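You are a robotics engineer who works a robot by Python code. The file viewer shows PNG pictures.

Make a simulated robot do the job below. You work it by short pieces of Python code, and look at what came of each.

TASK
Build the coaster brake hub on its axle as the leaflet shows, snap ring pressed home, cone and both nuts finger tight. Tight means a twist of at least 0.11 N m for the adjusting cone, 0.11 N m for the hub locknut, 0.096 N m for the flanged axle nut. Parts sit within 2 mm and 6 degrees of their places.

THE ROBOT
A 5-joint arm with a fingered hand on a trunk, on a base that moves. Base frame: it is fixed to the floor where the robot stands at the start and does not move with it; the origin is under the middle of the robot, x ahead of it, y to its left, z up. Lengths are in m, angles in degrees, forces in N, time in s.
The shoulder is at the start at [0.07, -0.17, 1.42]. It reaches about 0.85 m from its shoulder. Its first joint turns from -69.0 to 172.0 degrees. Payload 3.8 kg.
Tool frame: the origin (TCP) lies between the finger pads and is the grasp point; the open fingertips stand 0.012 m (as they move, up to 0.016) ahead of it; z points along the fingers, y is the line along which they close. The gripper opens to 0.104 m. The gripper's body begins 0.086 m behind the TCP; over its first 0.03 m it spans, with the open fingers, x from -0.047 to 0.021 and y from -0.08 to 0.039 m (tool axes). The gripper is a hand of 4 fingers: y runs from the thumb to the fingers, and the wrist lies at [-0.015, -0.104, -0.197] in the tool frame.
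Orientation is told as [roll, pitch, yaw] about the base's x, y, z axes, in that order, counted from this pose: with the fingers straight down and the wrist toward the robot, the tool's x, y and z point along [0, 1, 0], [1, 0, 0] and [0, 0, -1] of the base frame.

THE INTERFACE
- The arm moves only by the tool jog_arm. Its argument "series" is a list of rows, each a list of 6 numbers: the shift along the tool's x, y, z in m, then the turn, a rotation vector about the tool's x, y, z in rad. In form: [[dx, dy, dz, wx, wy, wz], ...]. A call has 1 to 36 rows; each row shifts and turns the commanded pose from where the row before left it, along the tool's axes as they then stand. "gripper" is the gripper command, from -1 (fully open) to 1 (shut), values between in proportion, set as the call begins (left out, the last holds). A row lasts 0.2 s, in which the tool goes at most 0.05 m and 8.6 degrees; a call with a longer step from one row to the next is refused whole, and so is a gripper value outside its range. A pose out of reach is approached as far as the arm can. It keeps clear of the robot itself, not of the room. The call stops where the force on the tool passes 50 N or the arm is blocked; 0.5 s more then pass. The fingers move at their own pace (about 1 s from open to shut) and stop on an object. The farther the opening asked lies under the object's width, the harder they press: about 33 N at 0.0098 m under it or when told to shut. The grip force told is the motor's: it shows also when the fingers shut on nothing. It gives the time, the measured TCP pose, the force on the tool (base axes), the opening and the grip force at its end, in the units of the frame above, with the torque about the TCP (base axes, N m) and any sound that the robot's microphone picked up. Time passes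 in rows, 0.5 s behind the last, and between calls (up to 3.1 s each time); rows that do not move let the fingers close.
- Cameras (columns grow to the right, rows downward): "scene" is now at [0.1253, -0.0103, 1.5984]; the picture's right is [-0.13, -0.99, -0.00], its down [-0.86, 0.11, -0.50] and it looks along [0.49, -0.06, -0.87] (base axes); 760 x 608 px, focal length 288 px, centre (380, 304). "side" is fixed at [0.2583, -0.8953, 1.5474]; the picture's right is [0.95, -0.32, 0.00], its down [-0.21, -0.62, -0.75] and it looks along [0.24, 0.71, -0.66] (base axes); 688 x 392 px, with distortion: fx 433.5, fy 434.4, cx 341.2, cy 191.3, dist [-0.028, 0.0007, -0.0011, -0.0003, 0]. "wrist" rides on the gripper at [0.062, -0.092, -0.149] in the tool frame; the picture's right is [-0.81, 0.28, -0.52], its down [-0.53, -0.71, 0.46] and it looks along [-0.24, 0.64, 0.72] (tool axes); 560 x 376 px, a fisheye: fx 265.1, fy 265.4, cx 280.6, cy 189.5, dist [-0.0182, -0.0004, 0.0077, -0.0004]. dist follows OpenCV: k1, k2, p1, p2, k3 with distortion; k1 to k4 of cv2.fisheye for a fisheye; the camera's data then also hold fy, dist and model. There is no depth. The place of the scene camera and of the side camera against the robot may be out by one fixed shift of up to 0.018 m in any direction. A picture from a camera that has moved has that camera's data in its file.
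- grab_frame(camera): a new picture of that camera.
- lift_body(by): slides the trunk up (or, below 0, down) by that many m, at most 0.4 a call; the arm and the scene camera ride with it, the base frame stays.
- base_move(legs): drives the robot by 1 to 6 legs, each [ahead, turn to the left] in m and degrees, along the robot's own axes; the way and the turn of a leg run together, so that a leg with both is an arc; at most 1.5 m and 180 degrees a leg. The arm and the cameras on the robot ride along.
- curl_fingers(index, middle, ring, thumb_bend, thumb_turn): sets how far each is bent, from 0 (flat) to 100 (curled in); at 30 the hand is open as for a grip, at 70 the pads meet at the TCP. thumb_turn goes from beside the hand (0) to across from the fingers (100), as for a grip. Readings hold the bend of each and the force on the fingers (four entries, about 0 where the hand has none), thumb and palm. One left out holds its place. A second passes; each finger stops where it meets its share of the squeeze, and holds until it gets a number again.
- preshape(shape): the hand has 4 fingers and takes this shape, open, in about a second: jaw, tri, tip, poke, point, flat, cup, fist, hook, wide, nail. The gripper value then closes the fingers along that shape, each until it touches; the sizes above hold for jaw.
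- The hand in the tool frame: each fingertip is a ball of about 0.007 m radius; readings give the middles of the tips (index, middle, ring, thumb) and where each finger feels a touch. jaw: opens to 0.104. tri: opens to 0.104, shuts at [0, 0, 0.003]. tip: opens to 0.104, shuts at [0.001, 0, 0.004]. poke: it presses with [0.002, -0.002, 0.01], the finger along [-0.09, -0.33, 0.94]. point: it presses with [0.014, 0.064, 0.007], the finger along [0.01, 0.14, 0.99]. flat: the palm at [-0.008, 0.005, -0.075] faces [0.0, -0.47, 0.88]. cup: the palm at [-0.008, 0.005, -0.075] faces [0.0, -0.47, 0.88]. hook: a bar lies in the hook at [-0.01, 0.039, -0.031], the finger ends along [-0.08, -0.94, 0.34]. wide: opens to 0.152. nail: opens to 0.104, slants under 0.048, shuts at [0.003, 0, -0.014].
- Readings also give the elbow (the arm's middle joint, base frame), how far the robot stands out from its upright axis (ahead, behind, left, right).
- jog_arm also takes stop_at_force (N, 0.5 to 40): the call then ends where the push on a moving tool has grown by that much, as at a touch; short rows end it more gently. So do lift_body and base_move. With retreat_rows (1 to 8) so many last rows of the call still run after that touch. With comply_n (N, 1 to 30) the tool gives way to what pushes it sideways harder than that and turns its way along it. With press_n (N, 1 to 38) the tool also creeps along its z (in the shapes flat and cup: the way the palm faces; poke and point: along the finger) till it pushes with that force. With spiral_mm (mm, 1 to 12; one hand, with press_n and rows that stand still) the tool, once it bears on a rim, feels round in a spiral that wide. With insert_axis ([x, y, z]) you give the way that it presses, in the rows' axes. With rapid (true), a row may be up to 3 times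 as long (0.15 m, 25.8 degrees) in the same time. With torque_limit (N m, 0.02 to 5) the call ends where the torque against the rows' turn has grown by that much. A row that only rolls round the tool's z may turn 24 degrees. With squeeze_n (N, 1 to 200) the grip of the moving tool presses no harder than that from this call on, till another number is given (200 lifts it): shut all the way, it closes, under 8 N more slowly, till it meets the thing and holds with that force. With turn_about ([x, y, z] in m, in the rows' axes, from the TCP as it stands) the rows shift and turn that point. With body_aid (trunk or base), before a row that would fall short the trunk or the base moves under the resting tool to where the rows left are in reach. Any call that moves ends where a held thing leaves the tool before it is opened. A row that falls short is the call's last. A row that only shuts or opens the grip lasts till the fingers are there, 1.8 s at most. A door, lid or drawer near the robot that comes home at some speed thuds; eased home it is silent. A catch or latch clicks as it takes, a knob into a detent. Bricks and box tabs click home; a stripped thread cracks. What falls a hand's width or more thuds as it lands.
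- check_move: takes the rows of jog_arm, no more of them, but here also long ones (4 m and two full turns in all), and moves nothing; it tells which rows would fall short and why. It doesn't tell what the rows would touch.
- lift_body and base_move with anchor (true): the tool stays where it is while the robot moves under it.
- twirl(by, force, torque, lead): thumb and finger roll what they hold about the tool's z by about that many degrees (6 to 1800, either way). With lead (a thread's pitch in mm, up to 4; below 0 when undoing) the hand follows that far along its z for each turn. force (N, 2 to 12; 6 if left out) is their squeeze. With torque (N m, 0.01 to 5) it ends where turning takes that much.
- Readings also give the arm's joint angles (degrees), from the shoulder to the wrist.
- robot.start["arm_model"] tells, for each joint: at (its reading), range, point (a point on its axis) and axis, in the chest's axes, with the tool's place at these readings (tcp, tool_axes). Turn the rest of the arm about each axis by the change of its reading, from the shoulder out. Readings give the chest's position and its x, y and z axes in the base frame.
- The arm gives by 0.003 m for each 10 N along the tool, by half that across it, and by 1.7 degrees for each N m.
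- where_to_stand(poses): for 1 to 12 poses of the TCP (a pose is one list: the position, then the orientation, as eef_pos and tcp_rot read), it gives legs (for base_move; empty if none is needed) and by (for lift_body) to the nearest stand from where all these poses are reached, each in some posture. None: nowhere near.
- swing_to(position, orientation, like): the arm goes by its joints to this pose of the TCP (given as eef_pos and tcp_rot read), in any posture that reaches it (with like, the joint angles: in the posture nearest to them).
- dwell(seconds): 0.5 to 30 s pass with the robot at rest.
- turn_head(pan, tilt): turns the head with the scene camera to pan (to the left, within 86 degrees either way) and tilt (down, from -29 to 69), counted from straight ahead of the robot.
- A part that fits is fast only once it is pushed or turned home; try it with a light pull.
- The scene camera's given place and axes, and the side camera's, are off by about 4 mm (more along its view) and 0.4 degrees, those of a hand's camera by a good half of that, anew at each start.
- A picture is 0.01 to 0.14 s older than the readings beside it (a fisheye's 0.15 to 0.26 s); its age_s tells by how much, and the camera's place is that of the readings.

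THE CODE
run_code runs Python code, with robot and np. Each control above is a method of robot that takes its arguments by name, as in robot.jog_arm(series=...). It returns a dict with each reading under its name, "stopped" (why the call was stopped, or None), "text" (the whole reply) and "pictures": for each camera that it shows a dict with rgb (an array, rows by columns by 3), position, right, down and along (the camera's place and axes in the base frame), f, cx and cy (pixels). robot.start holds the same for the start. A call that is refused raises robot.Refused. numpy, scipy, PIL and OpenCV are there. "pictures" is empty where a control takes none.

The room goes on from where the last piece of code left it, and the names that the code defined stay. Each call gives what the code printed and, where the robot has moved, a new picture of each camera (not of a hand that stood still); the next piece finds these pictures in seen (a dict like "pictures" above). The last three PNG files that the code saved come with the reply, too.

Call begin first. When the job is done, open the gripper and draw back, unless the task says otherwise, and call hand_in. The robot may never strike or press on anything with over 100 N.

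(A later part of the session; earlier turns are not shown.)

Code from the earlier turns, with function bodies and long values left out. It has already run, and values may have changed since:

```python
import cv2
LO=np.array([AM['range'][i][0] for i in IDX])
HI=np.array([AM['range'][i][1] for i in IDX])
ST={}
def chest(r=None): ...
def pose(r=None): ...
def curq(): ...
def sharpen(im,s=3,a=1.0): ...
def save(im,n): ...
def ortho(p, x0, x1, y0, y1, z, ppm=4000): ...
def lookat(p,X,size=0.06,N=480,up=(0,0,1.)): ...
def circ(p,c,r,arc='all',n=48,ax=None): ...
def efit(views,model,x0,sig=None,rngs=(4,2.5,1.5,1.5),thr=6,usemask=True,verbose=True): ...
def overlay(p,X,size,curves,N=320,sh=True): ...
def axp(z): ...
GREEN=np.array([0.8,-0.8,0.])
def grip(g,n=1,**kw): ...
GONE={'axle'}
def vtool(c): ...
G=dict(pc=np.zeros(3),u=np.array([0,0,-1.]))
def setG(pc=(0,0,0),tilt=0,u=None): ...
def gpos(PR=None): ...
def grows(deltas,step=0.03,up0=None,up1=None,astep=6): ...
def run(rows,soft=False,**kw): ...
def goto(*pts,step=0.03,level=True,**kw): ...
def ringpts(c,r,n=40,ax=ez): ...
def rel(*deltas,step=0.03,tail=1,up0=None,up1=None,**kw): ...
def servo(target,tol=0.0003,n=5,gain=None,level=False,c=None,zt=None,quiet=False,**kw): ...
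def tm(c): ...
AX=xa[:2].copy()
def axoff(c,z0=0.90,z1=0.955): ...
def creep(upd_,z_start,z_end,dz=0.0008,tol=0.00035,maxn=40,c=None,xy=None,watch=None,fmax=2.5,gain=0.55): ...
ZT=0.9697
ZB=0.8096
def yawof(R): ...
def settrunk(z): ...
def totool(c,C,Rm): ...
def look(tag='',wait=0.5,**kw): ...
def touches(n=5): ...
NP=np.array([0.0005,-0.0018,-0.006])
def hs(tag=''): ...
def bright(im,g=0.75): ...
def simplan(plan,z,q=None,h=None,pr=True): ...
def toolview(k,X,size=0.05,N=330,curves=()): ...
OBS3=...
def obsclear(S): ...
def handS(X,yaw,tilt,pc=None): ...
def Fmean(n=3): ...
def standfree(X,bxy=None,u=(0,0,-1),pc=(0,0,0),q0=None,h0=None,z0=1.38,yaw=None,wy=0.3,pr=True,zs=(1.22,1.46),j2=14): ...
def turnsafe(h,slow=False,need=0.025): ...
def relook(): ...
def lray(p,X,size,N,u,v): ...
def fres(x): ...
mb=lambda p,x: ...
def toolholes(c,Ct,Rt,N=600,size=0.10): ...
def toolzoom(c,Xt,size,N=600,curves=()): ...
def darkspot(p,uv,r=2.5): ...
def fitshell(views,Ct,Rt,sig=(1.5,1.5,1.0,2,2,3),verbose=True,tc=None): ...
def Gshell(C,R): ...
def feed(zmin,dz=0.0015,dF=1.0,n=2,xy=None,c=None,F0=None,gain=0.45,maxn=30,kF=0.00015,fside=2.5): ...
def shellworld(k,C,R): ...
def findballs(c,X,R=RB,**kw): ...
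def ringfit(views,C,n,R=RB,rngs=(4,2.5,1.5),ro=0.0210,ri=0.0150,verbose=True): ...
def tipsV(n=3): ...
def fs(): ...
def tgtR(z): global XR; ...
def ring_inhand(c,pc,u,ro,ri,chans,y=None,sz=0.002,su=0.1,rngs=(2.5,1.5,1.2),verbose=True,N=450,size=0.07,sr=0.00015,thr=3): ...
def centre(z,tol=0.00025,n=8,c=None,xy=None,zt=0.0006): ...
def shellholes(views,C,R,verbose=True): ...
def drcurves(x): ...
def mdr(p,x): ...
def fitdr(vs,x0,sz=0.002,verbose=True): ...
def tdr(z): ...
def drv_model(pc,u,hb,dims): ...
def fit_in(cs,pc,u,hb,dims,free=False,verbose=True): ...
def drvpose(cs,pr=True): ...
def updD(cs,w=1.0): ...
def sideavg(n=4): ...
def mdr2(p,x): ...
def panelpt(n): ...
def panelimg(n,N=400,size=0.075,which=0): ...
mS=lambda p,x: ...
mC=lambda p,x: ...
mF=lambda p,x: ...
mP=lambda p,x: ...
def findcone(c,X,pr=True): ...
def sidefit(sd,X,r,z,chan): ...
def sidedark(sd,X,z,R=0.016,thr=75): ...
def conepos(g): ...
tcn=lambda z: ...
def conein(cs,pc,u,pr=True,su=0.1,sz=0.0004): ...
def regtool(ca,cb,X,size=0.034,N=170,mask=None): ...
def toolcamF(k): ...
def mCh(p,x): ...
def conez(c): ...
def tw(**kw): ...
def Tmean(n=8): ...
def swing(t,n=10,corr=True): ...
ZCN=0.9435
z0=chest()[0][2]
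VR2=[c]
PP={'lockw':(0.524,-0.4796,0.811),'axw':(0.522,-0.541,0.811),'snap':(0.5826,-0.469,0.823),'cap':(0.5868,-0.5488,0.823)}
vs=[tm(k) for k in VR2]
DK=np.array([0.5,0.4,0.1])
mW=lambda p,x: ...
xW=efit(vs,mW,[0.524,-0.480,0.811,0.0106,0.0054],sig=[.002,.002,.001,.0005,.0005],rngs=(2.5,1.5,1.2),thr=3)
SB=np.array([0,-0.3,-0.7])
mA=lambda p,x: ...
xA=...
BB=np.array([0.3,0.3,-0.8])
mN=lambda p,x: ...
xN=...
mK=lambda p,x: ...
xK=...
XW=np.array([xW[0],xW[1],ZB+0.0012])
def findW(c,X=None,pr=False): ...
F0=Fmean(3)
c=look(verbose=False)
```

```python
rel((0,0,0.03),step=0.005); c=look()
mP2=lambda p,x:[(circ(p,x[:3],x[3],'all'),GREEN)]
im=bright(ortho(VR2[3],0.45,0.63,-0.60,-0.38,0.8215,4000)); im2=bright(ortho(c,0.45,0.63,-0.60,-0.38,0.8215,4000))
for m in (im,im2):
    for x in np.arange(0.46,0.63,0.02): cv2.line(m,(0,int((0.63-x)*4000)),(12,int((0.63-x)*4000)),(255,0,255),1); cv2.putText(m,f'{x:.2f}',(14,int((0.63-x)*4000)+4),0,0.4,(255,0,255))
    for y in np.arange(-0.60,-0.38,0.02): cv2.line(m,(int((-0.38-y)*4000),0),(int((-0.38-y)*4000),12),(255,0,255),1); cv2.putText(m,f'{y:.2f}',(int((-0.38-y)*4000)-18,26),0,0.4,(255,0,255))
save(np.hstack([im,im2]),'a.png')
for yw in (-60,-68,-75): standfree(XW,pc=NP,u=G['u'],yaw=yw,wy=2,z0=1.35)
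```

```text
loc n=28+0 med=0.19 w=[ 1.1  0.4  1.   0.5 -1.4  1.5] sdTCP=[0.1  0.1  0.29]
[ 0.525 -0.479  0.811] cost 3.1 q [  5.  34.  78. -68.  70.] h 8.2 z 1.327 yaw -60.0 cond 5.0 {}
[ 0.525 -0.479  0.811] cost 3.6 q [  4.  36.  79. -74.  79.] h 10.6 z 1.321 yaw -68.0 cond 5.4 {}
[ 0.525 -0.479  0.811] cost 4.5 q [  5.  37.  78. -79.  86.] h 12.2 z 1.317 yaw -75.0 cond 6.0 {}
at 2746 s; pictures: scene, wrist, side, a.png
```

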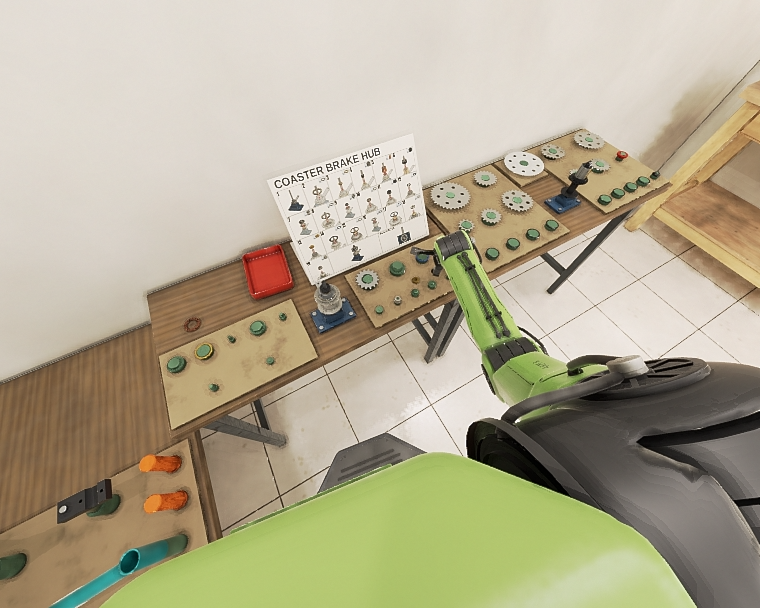

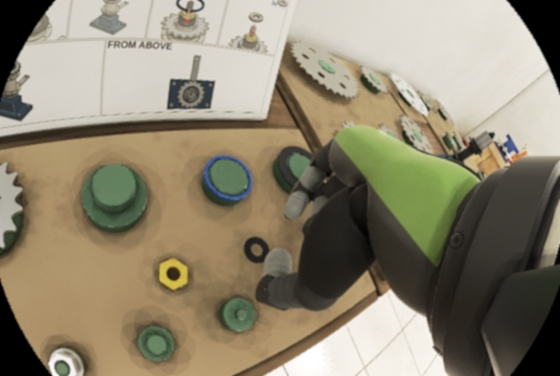

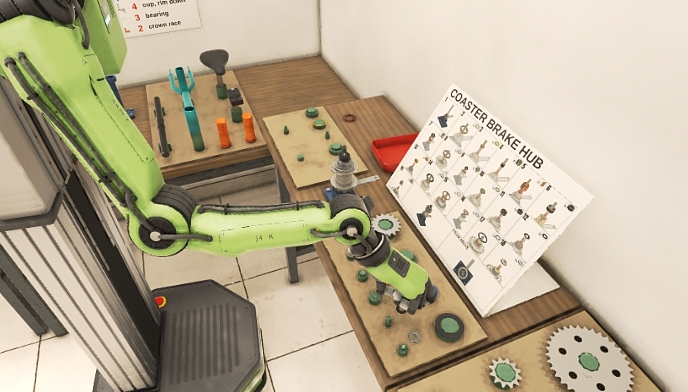

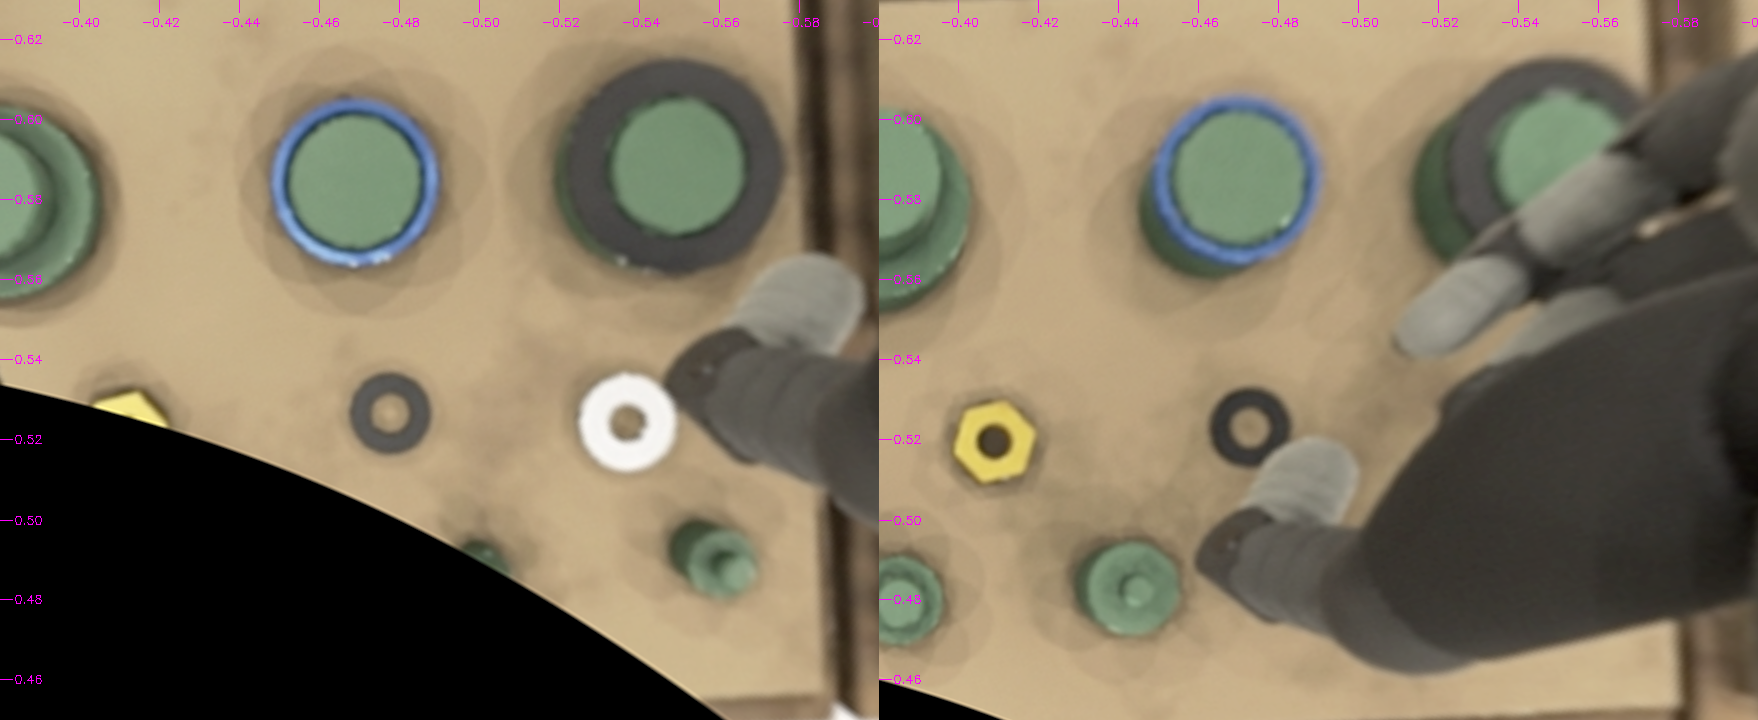

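```python
OBS3.update({'pegC':[(0.474,-0.2673,0.0102,0.8,0.8215),(0.474,-0.2673,0.003,0.8,0.825)],'pegF':[(0.4769,-0.3261,0.0095,0.8,0.8215),(0.4769,-0.3261,0.0038,0.8,0.834)],'flnut':[(0.4769,-0.3261,0.0106,0.82,0.833)],
 'pegBS':[(0.4799,-0.3847,0.0105,0.8,0.8215),(0.4799,-0.3847,0.0056,0.8,0.8256)],'pegL':[(0.483,-0.4433,0.0117,0.8,0.8215),(0.483,-0.4433,0.0037,0.8,0.828)],
 'pegLW':[(0.486,-0.502,0.007,0.8,0.8215),(0.486,-0.502,0.004,0.8,0.835)],'pegAW':[(0.489,-0.5605,0.009,0.8,0.8215),(0.489,-0.5605,0.004,0.8,0.835)],
 'pegSh':[(0.5797,-0.379,0.025,0.8,0.8215),(0.5797,-0.379,0.014,0.8,0.836)],'pegN':[(0.5841,-0.4683,0.0205,0.8,0.8246)],'pegK':[(0.588,-0.548,0.027,0.8,0.8246)],'sprocket':[(0.574,-0.279,0.036,0.8,0.826)],'locknut':[(0.520,-0.410,0.011,0.8,0.816)]})
OBS3['stand']=[(AX[0],AX[1],0.033,0.8,0.9125),(AX[0],AX[1],0.026,0.8,0.924),(AX[0],AX[1],0.0173,0.8,0.935),(AX[0],AX[1],0.0127,0.8,0.9436),(AX[0],AX[1],0.005,0.8,0.97)]
near=lambda S:{k:round(float(v)*1000,1) for k,v in obsclear(S).items() if v<0.015}
for yw in (-40,-60,-66,-72): print(yw,near(handS(np.r_[XW[:2],ZB],yw,1.5)))
rel((0,0,0.09),step=0.02); settrunk(1.33); z0=chest()[0][2]
print(simplan([(10,(0.525,-0.479,0.88)),(None,(0.525,-0.479,0.81)),(None,(0.51,-0.45,1.0)),(20,axp(1.0)),(None,axp(0.944))],z0))
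```

```text
-40 {'pegL': -7.5}
-60 {'pegL': -0.2, 'pegLW': 10.2}
-66 {'pegL': 3.9, 'pegLW': 9.4, 'locknut': 13.3}
-72 {'pegL': 8.1, 'pegLW': 9.2, 'locknut': 10.4}
10 [ 0.62  -0.322  0.909] -> (0.525, -0.479, 0.88) [  9.  37.  85. -92.  86.] yaw -81 cond,e [5.521 0.   ] clear 0.043
None [ 0.525 -0.479  0.88 ] -> (0.525, -0.479, 0.81) [  4.  35.  77. -70.  75.] yaw -63 cond,e [5.521 0.   ] clear -0.009
None [ 0.525 -0.479  0.81 ] -> (0.51, -0.45, 1.0) [  13.   41.  104. -115.   84.] yaw -83 cond,e [6.458 0.012] clear -0.009
20 [ 0.576 -0.353  0.996] -> [ 0.5226 -0.1475  1.    ] [   8.   19.  128. -104.   35.] yaw -12 cond,e [4.977 0.009] clear 0.033
None [ 0.523 -0.148  1.   ] -> [ 0.5226 -0.1475  0.944 ] [  1.  18. 122. -91.  34.] yaw -9 cond,e [3.553 0.   ] clear 0.005
[np.float64(6.458129667814705), np.float64(0.012473725760032115), np.float64(-0.009)]
at 2749 s; pictures: scene, wrist, side
```

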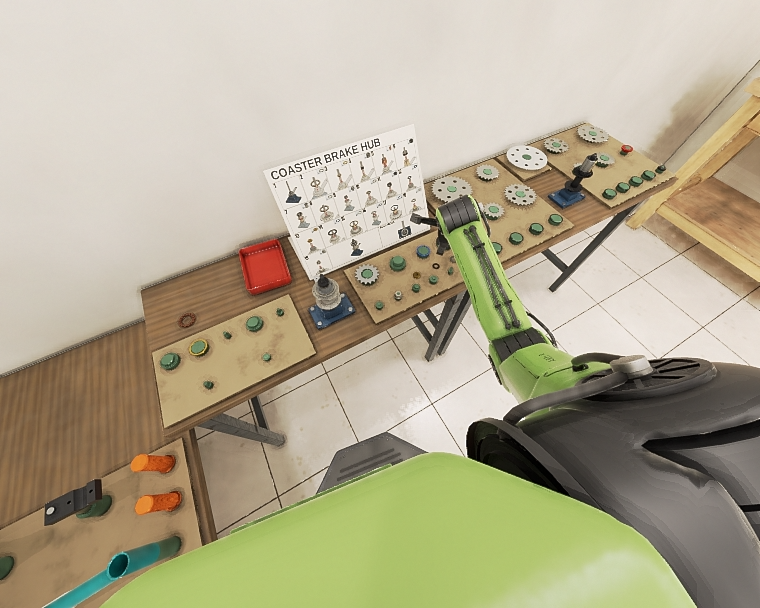

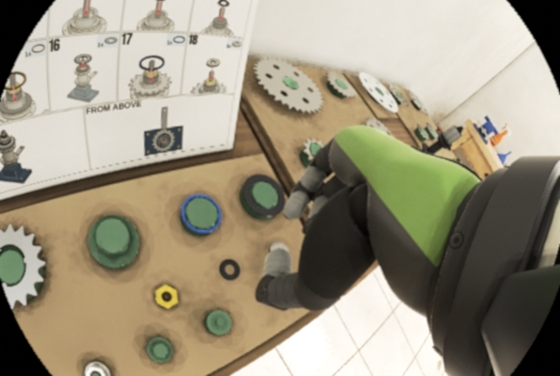

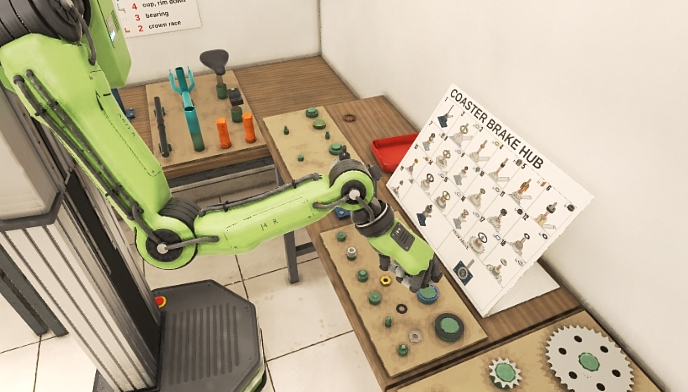

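```python
print(LO,HI)
print(simplan([(None,(0.42,-0.50,0.90)),(12.5,(0.525,-0.47,0.85)),(None,(0.525,-0.479,0.81)),(None,(0.525,-0.479,0.85)),(None,(0.52,-0.36,0.88)),(None,(0.50,-0.27,1.0)),(None,axp(1.0)),(None,axp(0.944))],z0))
```

```text
[ -66.  -23.    2. -115. -172.] [170. 147. 144. 115. 172.]
None [ 0.523 -0.481  0.909] -> (0.42, -0.5, 0.9) [  2.  32. 105. -87.  63.] yaw -64 cond,e [4.081 0.   ] clear 0.063
12.5 [ 0.539 -0.345  0.9  ] -> (0.525, -0.47, 0.85) [  6.  37.  82. -88.  90.] yaw -82 cond,e [6.559 0.   ] clear 0.013
None [ 0.525 -0.47   0.85 ] -> (0.525, -0.479, 0.81) [  4.  37.  76. -75.  84.] yaw -72 cond,e [6.559 0.   ] clear -0.009
None [ 0.525 -0.479  0.81 ] -> (0.525, -0.479, 0.85) [  8.  37.  80. -90.  93.] yaw -86 cond,e [7.029 0.   ] clear -0.009
None [ 0.525 -0.479  0.85 ] -> (0.52, -0.36, 0.88) [ -2.  33. 104. -85.  68.] yaw -48 cond,e [7.029 0.   ] clear 0.013
None [ 0.52 -0.36  0.88] -> (0.5, -0.27, 1.0) [   6.   27.  128. -108.   52.] yaw -36 cond,e [4.363 0.   ] clear 0.043
None [ 0.5  -0.27  1.  ] -> [ 0.5226 -0.1475  1.    ] [  12.    8.  124. -100.   16.] yaw -2 cond,e [3.856 0.   ] clear 0.033
None [ 0.523 -0.148  1.   ] -> [ 0.5226 -0.1475  0.944 ] [  6.   8. 118. -88.  16.] yaw -1 cond,e [3.16 0.  ] clear 0.005
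[np.float64(7.028826955335964), np.float64(9.999315466437038e-09), np.float64(-0.009)]
at 2749 s; pictures: none, as the robot has not moved
```

```python
goto((0.42,-0.50,0.90),step=0.02); turnsafe(12); c=relook()
goto((0.525,-0.45,0.86),step=0.02); goto(np.r_[XW[:2],0.832],step=0.008); c=look(); print(yawof(pose()[1]),curq())
c=servo(lambda c:np.r_[findW(c),0.8145],tol=0.0003,level=True,n=4,stop_at_force=2,soft=True); print(yawof(pose()[1]),curq(),findW(c,pr=True)*1000); hs()
save(toolview(c,NP,0.09,600),'a.png')
```

```text
turn clear 0.063
 loc n=125+0 med=0.31 w=[-0.2 -0.1 -0.1  0.6 -0.5  0.5] sdTCP=[0.05 0.06 0.14]
 loc n=11+0 med=0.37 w=[ 0.3  0.2  1.4 -0.2  0.4  1. ] sdTCP=[0.11 0.13 0.24]
-75.8 [  5.6  36.6  79.2 -81.1  85.5]
  servo 0: err mm [ -0.98  -0.98 -17.75] tilt deg [ 0.16 -0.23] n 11 F [0.2, 0.0, -1.5] ('target', array([ 525.2, -479.5,  814.5]))
  servo 1: err mm [-1.1  -0.96 -0.78] tilt deg [ 0.   -0.18] n 7 F [0.1, 1.0, -0.7] ('target', array([ 525. , -479.6,  814.5]))
  servo 2: err mm [-0.12 -0.01  0.37] tilt deg [ 0.03 -0.17] n 7 F [0.1, 0.0, -0.1] ('target', array([ 525. , -479.6,  814.5]))
  fit [ 525.   -479.64  810.7    10.75    5.24] sd [0.05 0.05 0.02 0.04 0.04] n 68/88 med 0.08px
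-70.7 [  4.   36.2  77.2 -74.7  82.4] [ 524.9986 -479.6428]
 open 0.0267 ff 0.0 0.0 touch [None, None] q [  4.  36.  77. -75.  82.]
at 2760 s; pictures: scene, wrist, side, a.png
```

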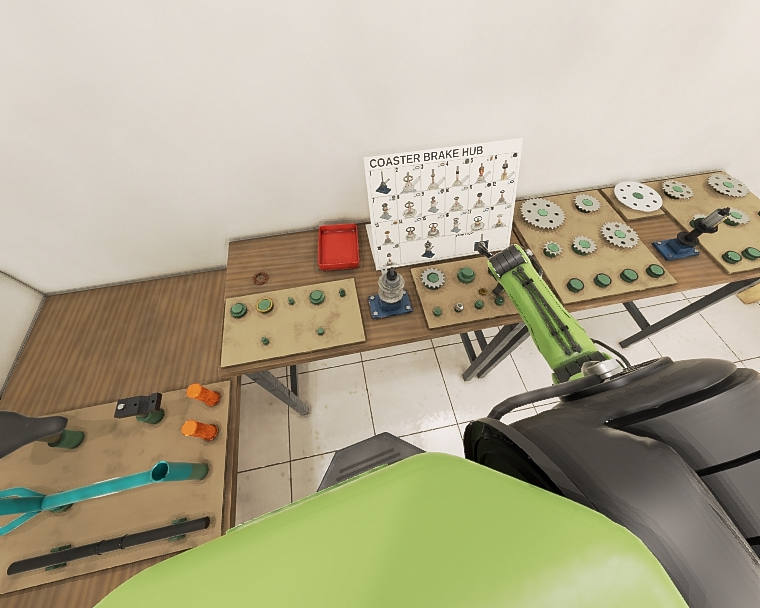

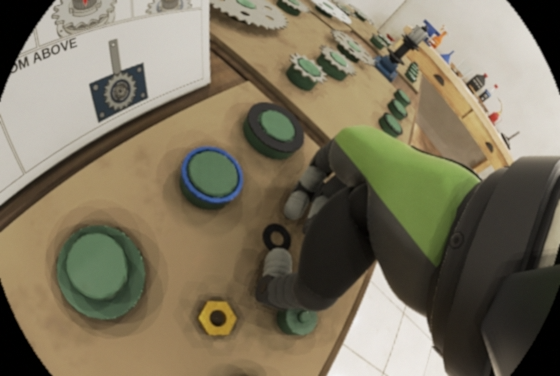

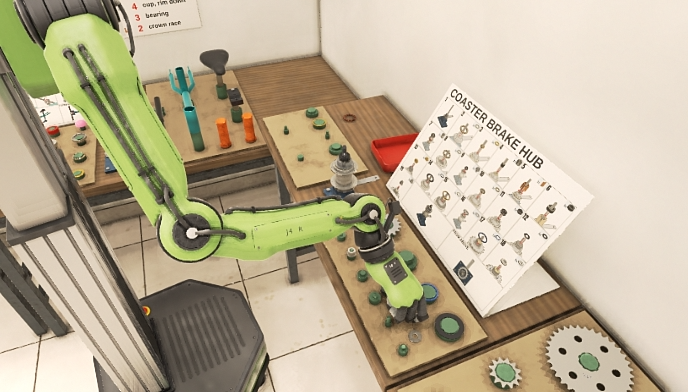

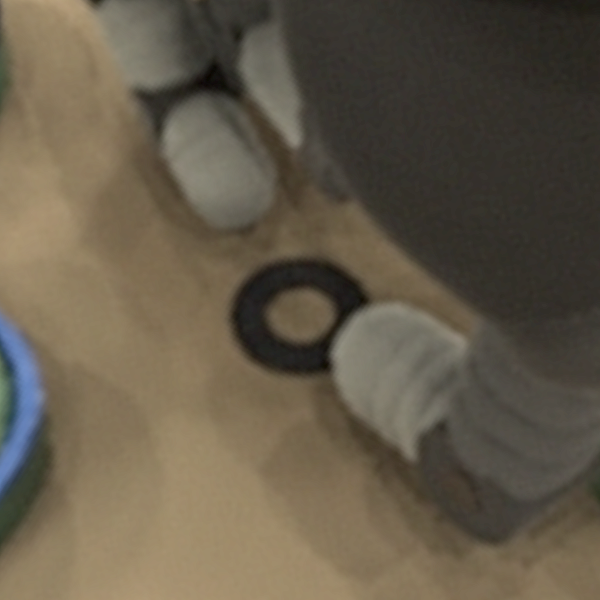

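```python
F0=Fmean(3)
r=rel((0,0,-0.007),step=0.0008,stop_at_force=1.5,soft=True); c=look(verbose=False); print(gpos(vtool(c))[0]*1000,findW(c)*1000,Fmean(2)-F0); hs()
r=run([[0]*6]*6,press_n=3); c=look(verbose=False); print(gpos(vtool(c))[0]*1000,findW(c)*1000,Fmean(2)-F0); hs(); c_open=c
r=run([[0]*6]*10,gripper=0.85,squeeze_n=5,press_n=3); c_pick=look(verbose=False); print(gpos(vtool(c_pick))[0]*1000,findW(c_pick)*1000,Fmean(2)-F0); hs()
save(np.hstack([toolview(k,NP,0.05,500) for k in (c_open,c_pick)]),'a.png')
```

```text
STOPPED stopped in row 8: the force on the tool changed by as much as was asked; the commanded pos None
[ 525.3157 -479.5406  810.1674] [ 525.0053 -479.8323] [-0.08    0.1533  0.795 ]
 open 0.027 ff 0.4 0.1 touch [[6.3, 16.3, -7.4], None] q [  4.  36.  77. -73.  81.]
[ 525.5404 -478.9712  809.5375] [ 525.1402 -479.5679] [0.43   0.9033 3.455 ]
 open 0.0266 ff 3.9 0.0 touch [[6.0, 16.6, -5.8], None] q [  4.  36.  77. -73.  81.]
[ 524.8525 -478.9852  809.6946] [ 525.5124 -478.7184] [-0.35    0.1333  3.125 ]
 open 0.0165 ff 7.2 5.2 touch [[4.8, 11.8, -7.3], [4.8, -11.4, -7.5]] q [  4.  36.  77. -73.  81.]
at 2773 s; pictures: scene, wrist, side, a.png
```

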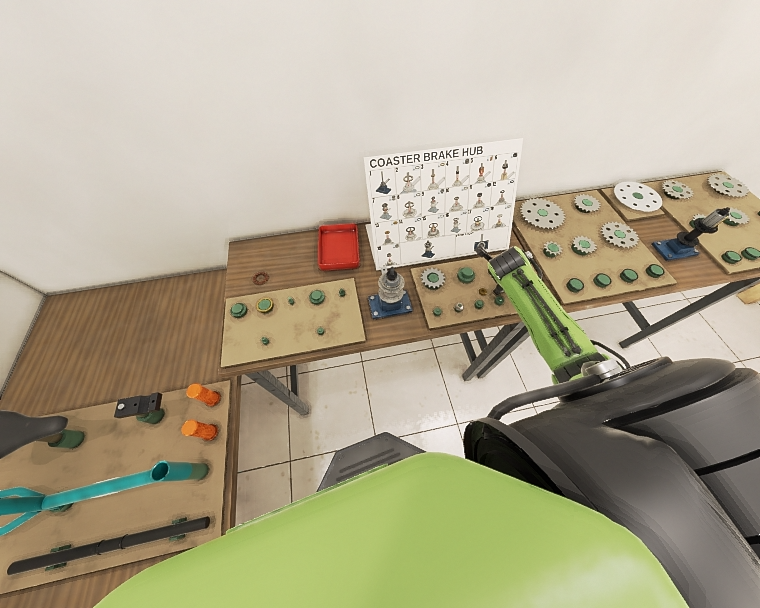

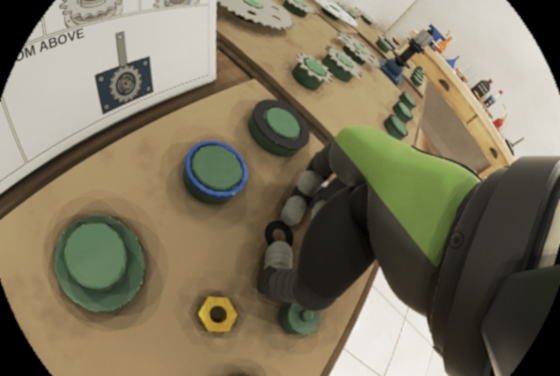

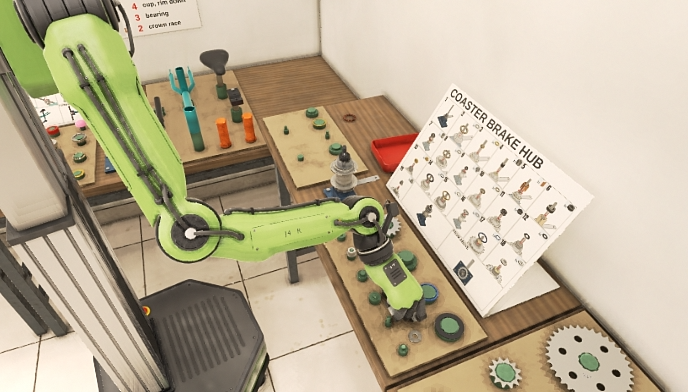

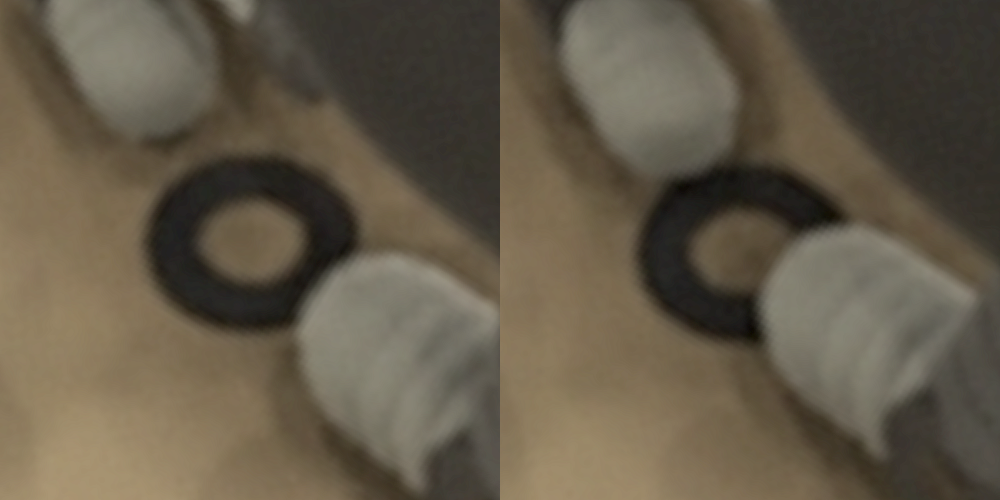

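```python
ims=[]
Xw=np.r_[findW(c_pick),ZB+0.0006]; Ct,Rt=totool(c_pick,Xw,np.eye(3)); u0=Rt[:,2]; print(Ct*1000,u0)
for d in (0.0015,0.002,0.006):
    r=rel((0,0,d),step=0.001,soft=True); F=Fmean(2)-F0; c=look(wait=0,verbose=False); print(np.round(gpos(vtool(c))[0]*1000,1),np.round(F,2)); hs(); ims.append(toolview(c,NP,0.05,450))
    if r['stopped'] or ST['opening']<0.012: break
save(np.hstack(ims),'a.png')
```

```text
[ 1.2261 -1.8132 -6.4848] [ 0.0276 -0.0024 -0.9996]
[ 525.  -479.2  809.9] [0.25 0.24 1.05]
 open 0.0162 ff 3.8 3.3 touch [[4.2, 10.4, -7.2], [3.5, -11.4, -8.0]] q [  4.  36.  77. -73.  82.]
[ 524.9 -479.   811.6] [-0.09  0.2  -0.12]
 open 0.0161 ff 2.9 2.9 touch [[3.1, 10.1, -7.6], [3.3, -11.6, -8.5]] q [  4.  36.  77. -74.  82.]
[ 525.1 -479.   817.3] [ 0.06  0.38 -0.22]
 open 0.0161 ff 3.0 2.8 touch [[3.2, 9.7, -6.7], [2.8, -11.0, -7.7]] q [  4.  36.  78. -76.  83.]
at 2779 s; pictures: scene, wrist, side, a.png
```

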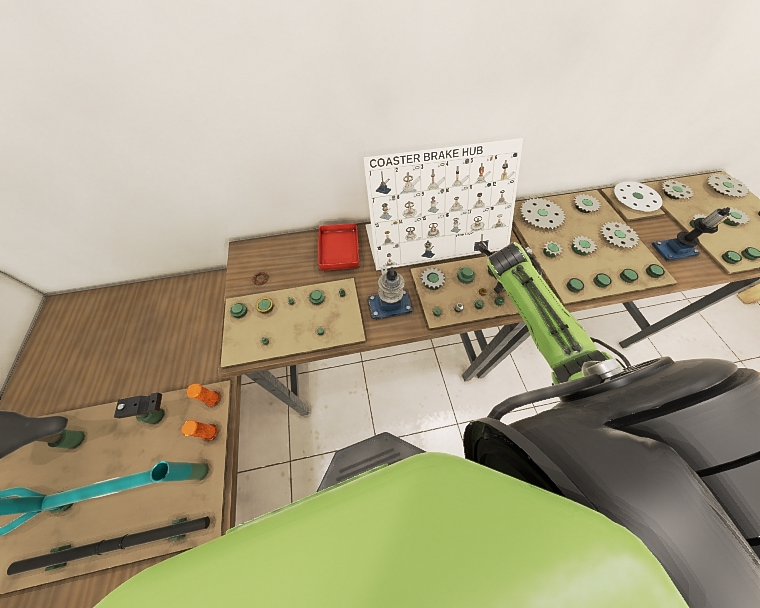

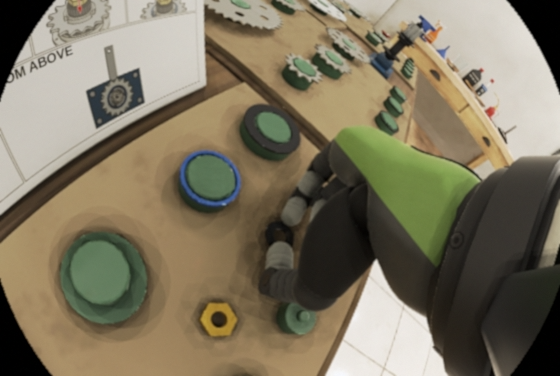

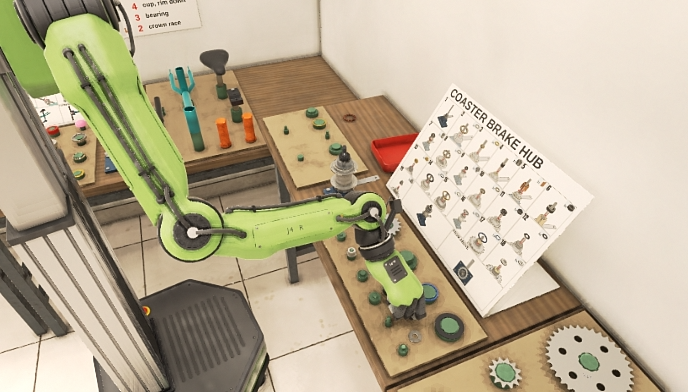

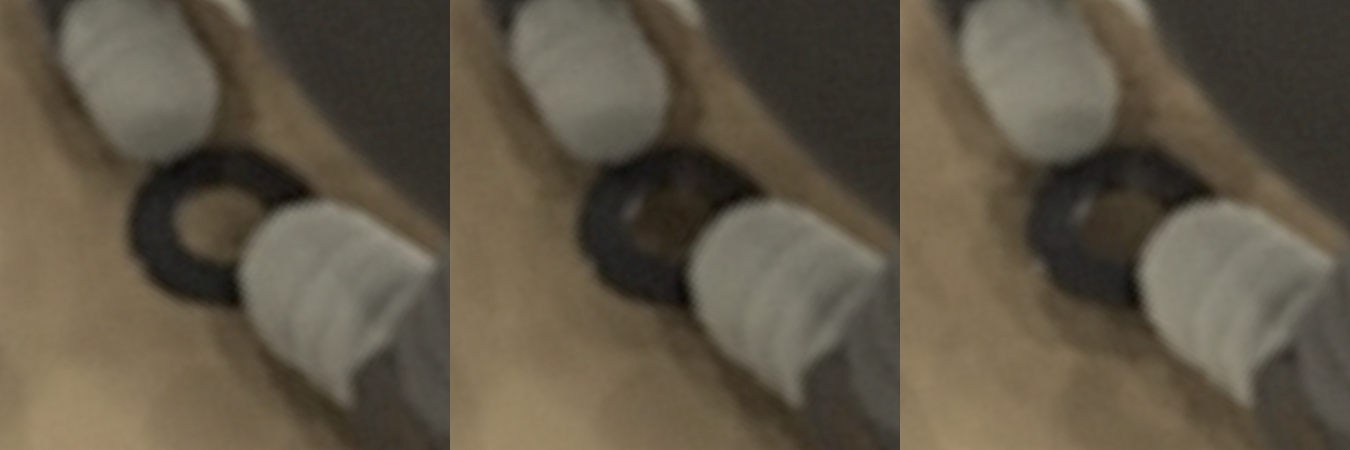

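```python
GONE.add('lockw')
setG(Ct,u=u0)
def carry(*pts,step=0.01,astep=2.5):
    a,um=gpos(); ds=[]
    for b in pts: ds.append(np.array(b,float)-a); a=np.array(b,float)
    return run(grows(ds,step,um,None,astep)+[[0]*6])
carry((0.525,-0.477,0.845),step=0.004); hs()
carry((0.52,-0.36,0.88),(0.50,-0.27,0.99)); hs()
carry(axp(0.99)); c=relook(); hs()
pa,ua,ima=ring_inhand(c_pick,Ct,u0,0.0107,0.0052,(DK,-DK),sz=0.0001,su=0.003,size=0.04,sr=0.0002)
pb,ub,imb=ring_inhand(c,Ct,u0,0.0107,0.0052,(DK,-DK),sz=0.0003,su=0.1,size=0.04,sr=0.0002)
print(touches(6),curq())
save(np.hstack([ima,imb]),'a.png')
```

```text
open 0.0161 ff 2.8 2.9 touch [[3.2, 10.1, -7.3], [3.5, -11.3, -8.2]] q [  6.  37.  81. -86.  89.]
 open 0.0161 ff 2.8 2.8 touch [[2.8, 10.1, -7.6], [3.4, -10.7, -8.0]] q [   5.   26.  127. -105.   50.]
 loc n=89+12 med=0.52 w=[-0.1  0.  -0.7 -0.9  1.6 -0.8] sdTCP=[0.12 0.12 0.11]
 open 0.0161 ff 2.8 2.8 touch [[3.1, 9.8, -7.1], [3.2, -11.5, -8.5]] q [ 11.   7. 123. -98.  15.]
  ring pc [ 1.21 -1.92 -6.49] u [ 0.028 -0.003 -1.   ] dr [ 0.19 -0.13]
  ring pc [ 0.77 -2.08 -6.48] u [ 0.02  -0.001 -1.   ] dr [ 0.09 -0.2 ]
(array([ 2.9,  9.9, -7. ]), array([  2.9, -11.2,  -8. ]), array([-0.1, -0.2, -0. ])) [ 10.9   7.1 123.4 -98.3  14.6]
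at 2795 s; pictures: scene, wrist, side, a.png
```

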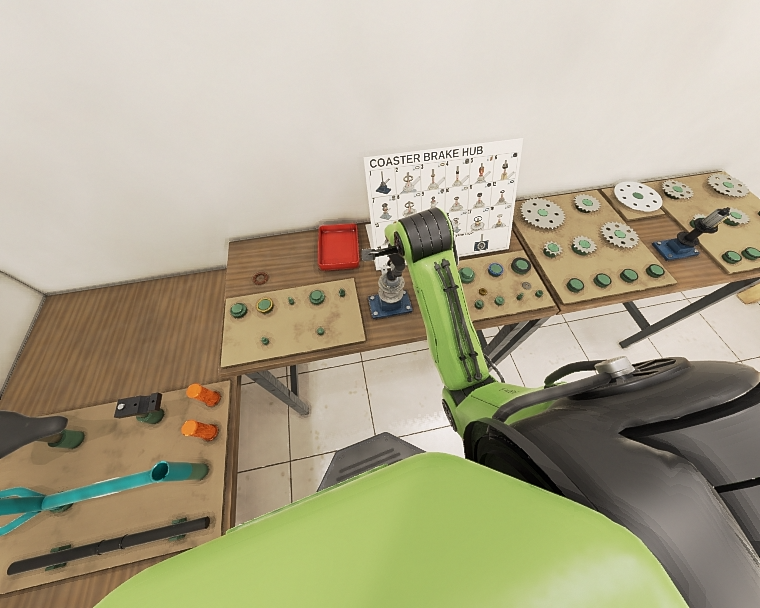

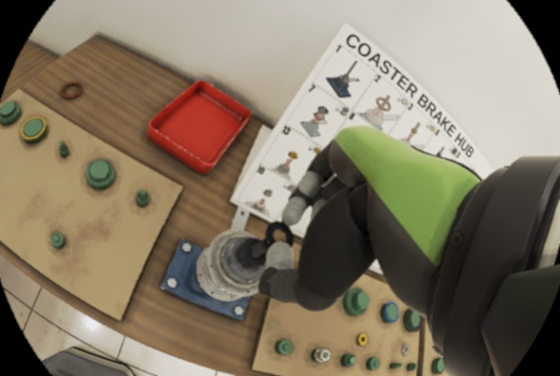

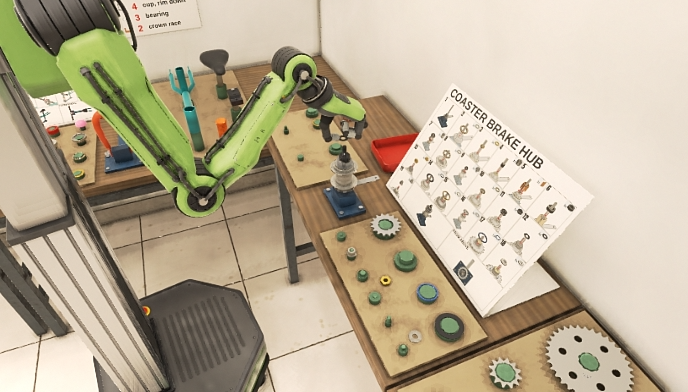

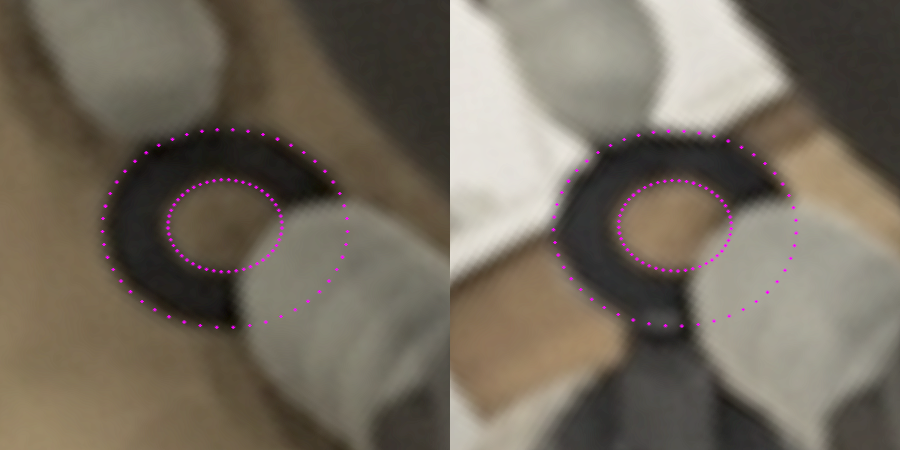

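```python
setG((0.00072,-0.0022,-0.0065),u=(0.024,-0.002,-1))
c=servo(axp(ZT+0.004),tol=0.0004,level=True,n=3); print(axoff(c,0.948,0.962)); F0=Fmean(4)
def updW(c):
    p_,u_,_=ring_inhand(c,G['pc'],G['u'],0.0107,0.0052,(DK,-DK),sz=0.0003,su=0.15,size=0.04,sr=0.0002,verbose=False,N=50)
    c['note']=f"pc {np.round(p_*1000,1)} u {np.round(u_[:2],2)}"; return ST['opening']<0.014
H=creep(updW,ZT+0.0018,ZT-0.004,dz=0.0009,tol=0.00035,maxn=22,c=c)
save(np.hstack([toolview(k,NP,0.045,380) for k in (H[0],H[len(H)//2],H[-2],H[-1])]),'a.png')
```

```text
servo 0: err mm [  2.92  -0.93 -16.33] tilt deg [ 0.23 -0.51] n 90 F [0.1, 0.5, -0.9] 
  servo 1: err mm [ 1.04 -0.34 -1.5 ] tilt deg [-0.2  -0.02] n 89 F [0.5, 0.0, 0.8] 
  servo 2: err mm [ 0.2  -0.22 -0.31] tilt deg [-0.21  0.03] n 90 F [1.6, -0.1, -0.6] 
[-1.03  4.44]
  0: z 974.01 err [ 0.2  -0.22] F [ 0.3  0.1 -0.2] ff 2.7 2.8 open 0.0161 pc [ 0.8 -1.6 -6.5] u [0.01 0.09]
  1: z 971.04 err [-0.57 -0.84] F [-0.3  0.  -0.4] ff 2.8 2.9 open 0.0161 pc [ 0.7 -1.8 -6.5] u [0.  0.1]
  2: z 971.10 err [-0.51 -0.78] F [-0.1  0.1  0.6] ff 2.8 2.8 open 0.0161 pc [ 0.7 -1.7 -6.5] u [0.02 0.13]
  3: z 970.99 err [-0.34  0.17] F [-0.3 -0.8 -0.6] ff 2.9 2.8 open 0.0161 pc [ 0.8 -1.7 -6.5] u [-0.01  0.09]
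  4: z 970.98 err [-0.38  0.25] F [-0.6  0.1  0.8] ff 2.8 2.8 open 0.0161 pc [ 0.8 -1.7 -6.5] u [-0.02  0.09]
  5: z 970.99 err [0.5  0.21] F [-0.3  0.3  0.2] ff 2.8 2.8 open 0.0161 pc [ 0.7 -1.5 -6.5] u [-0.    0.08]
  6: z 970.82 err [0.52 0.26] F [-0.2  0.5 -0.3] ff 2.8 2.8 open 0.0161 pc [ 0.7 -1.5 -6.5] u [-0.    0.08]
  7: z 970.69 err [-0.75 -0.35] F [-0.5 -0.4  0.4] ff 2.8 2.8 open 0.0161 pc [ 0.7 -1.8 -6.5] u [-0.    0.11]
  8: z 970.66 err [-0.66 -0.44] F [ 0.7 -0.3  0.2] ff 2.9 2.8 open 0.0161 pc [ 0.7 -1.7 -6.5] u [-0.   0.1]
  9: z 970.66 err [-0.66 -0.43] F [ 0.6 -0.3  0.2] ff 2.9 2.8 open 0.0161 pc [ 0.7 -1.7 -6.5] u [-0.   0.1]
  10: z 971.66 err [0.68 0.03] F [-0.1 -0.1  0.1] ff 2.8 2.8 open 0.0161 pc [ 0.7 -1.5 -6.5] u [-0.    0.09]
  11: z 971.64 err [ 0.67 -0.03] F [0.6 0.4 1.1] ff 2.7 2.8 open 0.0161 pc [ 0.7 -1.5 -6.5] u [0.   0.09]
  12: z 971.60 err [-0.32  0.15] F [-0.4 -0.4  0.2] ff 2.7 2.7 open 0.0161 pc [ 0.8 -1.8 -6.5] u [-0.03  0.11]
  13: z 971.54 err [-0.3   0.22] F [-0.4 -0.2  0. ] ff 2.9 2.8 open 0.0161 pc [ 0.8 -1.8 -6.5] u [-0.03  0.11]
  14: z 971.49 err [0.6  0.25] F [ 0.  -1.1 -0.5] ff 2.7 2.8 open 0.0161 pc [ 0.7 -1.6 -6.5] u [-0.01  0.07]
  15: z 971.48 err [0.56 0.21] F [-0.2  1.1  0.1] ff 2.8 2.8 open 0.0161 pc [ 0.7 -1.6 -6.5] u [-0.01  0.09]
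  16: z 971.46 err [-0.58  0.33] F [-0.4  0.3  0.2] ff 2.8 2.8 open 0.0161 pc [ 0.8 -1.7 -6.5] u [-0.04  0.1 ]
  17: z 971.27 err [0.43 0.45] F [ 0.  -0.4 -0.1] ff 2.8 2.8 open 0.0161 pc [ 0.7 -1.6 -6.5] u [-0.01  0.09]
  18: z 971.10 err [0.46 0.36] F [-0.2  0.   0.5] ff 2.8 2.7 open 0.0161 pc [ 0.7 -1.5 -6.5] u [0.   0.09]
  19: z 971.11 err [-0.81 -0.25] F [-0.5  0.6 -0.6] ff 2.8 2.8 open 0.0161 pc [ 0.8 -1.8 -6.5] u [-0.01  0.1 ]
  20: z 970.99 err [ 0.16 -0.33] F [0.  0.3 0.2] ff 2.7 2.8 open 0.0161 pc [ 0.7 -1.5 -6.5] u [0.   0.09]
  21: z 971.87 err [ 0.08 -0.13] F [ 0.8 -0.5 -0.1] ff 2.7 2.9 open 0.0161 pc [ 0.8 -1.8 -6.5] u [-0.03  0.1 ]
at 2822 s; pictures: scene, wrist, side, a.png
```

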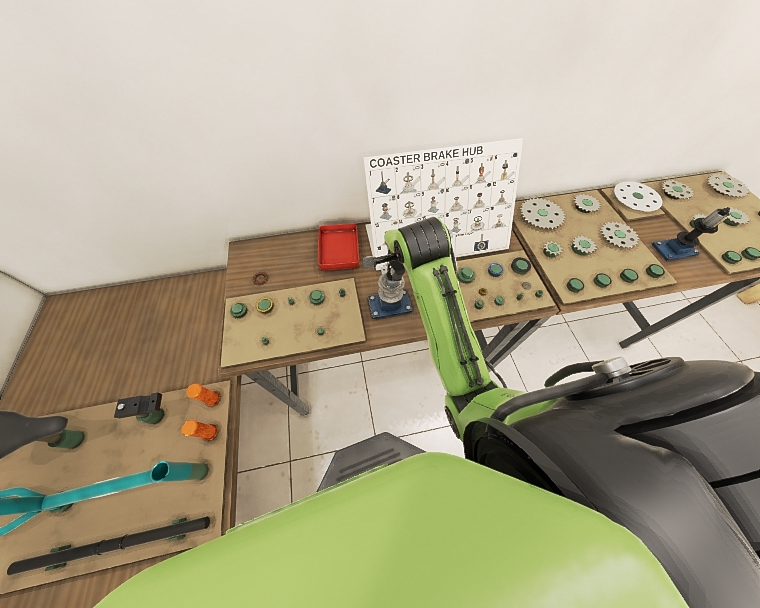

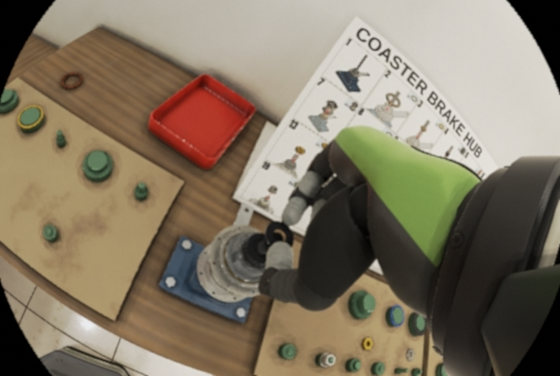

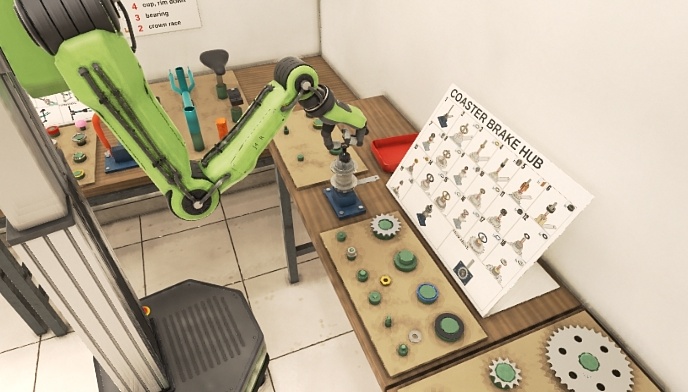

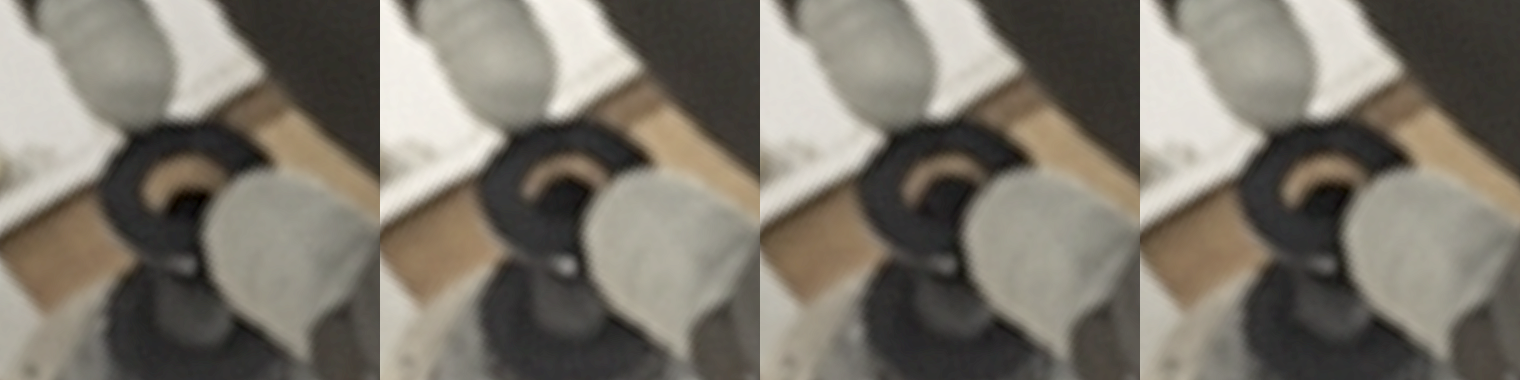

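```python
ims=[]
for k in (H[12],H[20],H[-1]):
    Pv,Rv=vtool(k); p,up=gpos((Pv,Rv))
    ims.append(bright(overlay(k,axp(ZT),0.028,[ringpts(axp(ZT),0.0036),ringpts(p,0.0052),ringpts(axp(ZCN),0.0127),ringpts(axp(ZCN),0.0047)],520)))
    print(np.round(k['w']*1000,2),k['n'])
save(np.hstack(ims),'a.png')
```

```text
[ 0.74  1.68 -0.53  0.82 -0.12 -0.92] 90
[1.1  0.43 0.01 1.49 0.02 0.23] 90
[ 0.41  1.37  0.54 -0.22 -0.4  -0.71] 91
at 2822 s; pictures: a.png
```

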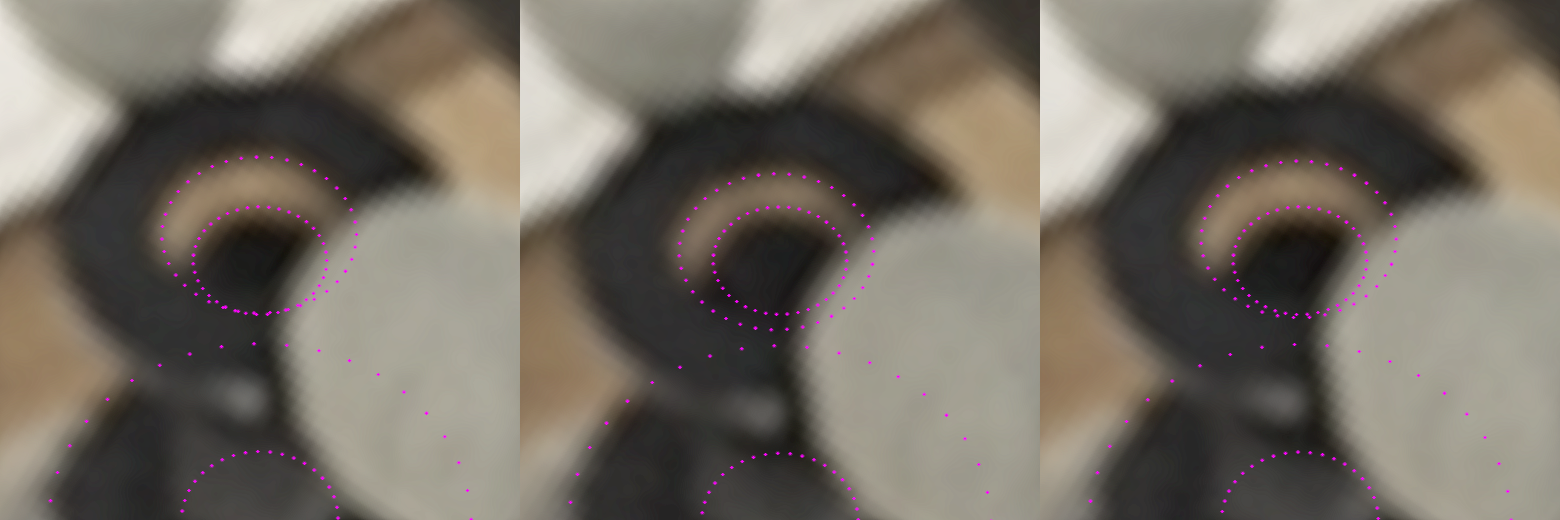

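```python
setG((0.00082,-0.0020,-0.0065),u=G['u'])
H=creep(updW,ZT+0.0022,ZT-0.008,dz=0.0012,tol=0.0009,maxn=16,gain=0.35)
save(np.hstack([toolview(k,NP,0.045,380) for k in (H[0],H[len(H)//3],H[2*len(H)//3],H[-1])]),'a.png')
```

```text
0: z 970.74 err [-0.16  0.02] F [-0.5  0.2  0.6] ff 2.8 2.8 open 0.0161 pc [ 0.7 -1.5 -6.5] u [0.   0.09]
  1: z 969.34 err [ 0.55 -0.03] F [-0.9 -0.5  0.1] ff 2.9 2.7 open 0.0161 pc [ 0.5 -1.8 -6.5] u [-0.04  0.07]
  2: z 967.68 err [-0.22 -0.12] F [-0.1 -1.   0.1] ff 3.1 2.9 open 0.0161 pc [ 0.4 -2.1 -6.5] u [0.08 0.08]
  3: z 966.24 err [-0.31  0.27] F [1.  0.1 0.4] ff 3.0 2.8 open 0.0161 pc [ 0.3 -1.3 -6.5] u [ 0.04 -0.07]
  4: z 965.22 err [-0.31  0.41] F [ 0.2  0.1 -0.3] ff 3.0 2.8 open 0.0161 pc [ 0.4 -1.8 -6.5] u [0.09 0.01]
  5: z 963.54 err [0.23 0.15] F [ 0.2 -0.2  0.4] ff 3.4 2.5 open 0.0161 pc [ 0.3 -1.3 -6.5] u [0.06 0.03]
  6: z 962.77 err [-0.14 -0.28] F [ 0.4 -1.1  0.3] ff 3.7 2.8 open 0.0161 pc [ 0.2 -1.3 -6.5] u [0.08 0.02]
  7: z 961.38 err [-0.44  0.19] F [ 0.  -2.4  0.9] ff 3.6 3.0 open 0.0157 pc [ 0.4 -2.1 -6.5] u [ 0.06 -0.03]
  disturbed
at 2829 s; pictures: scene, wrist, side, a.png
```

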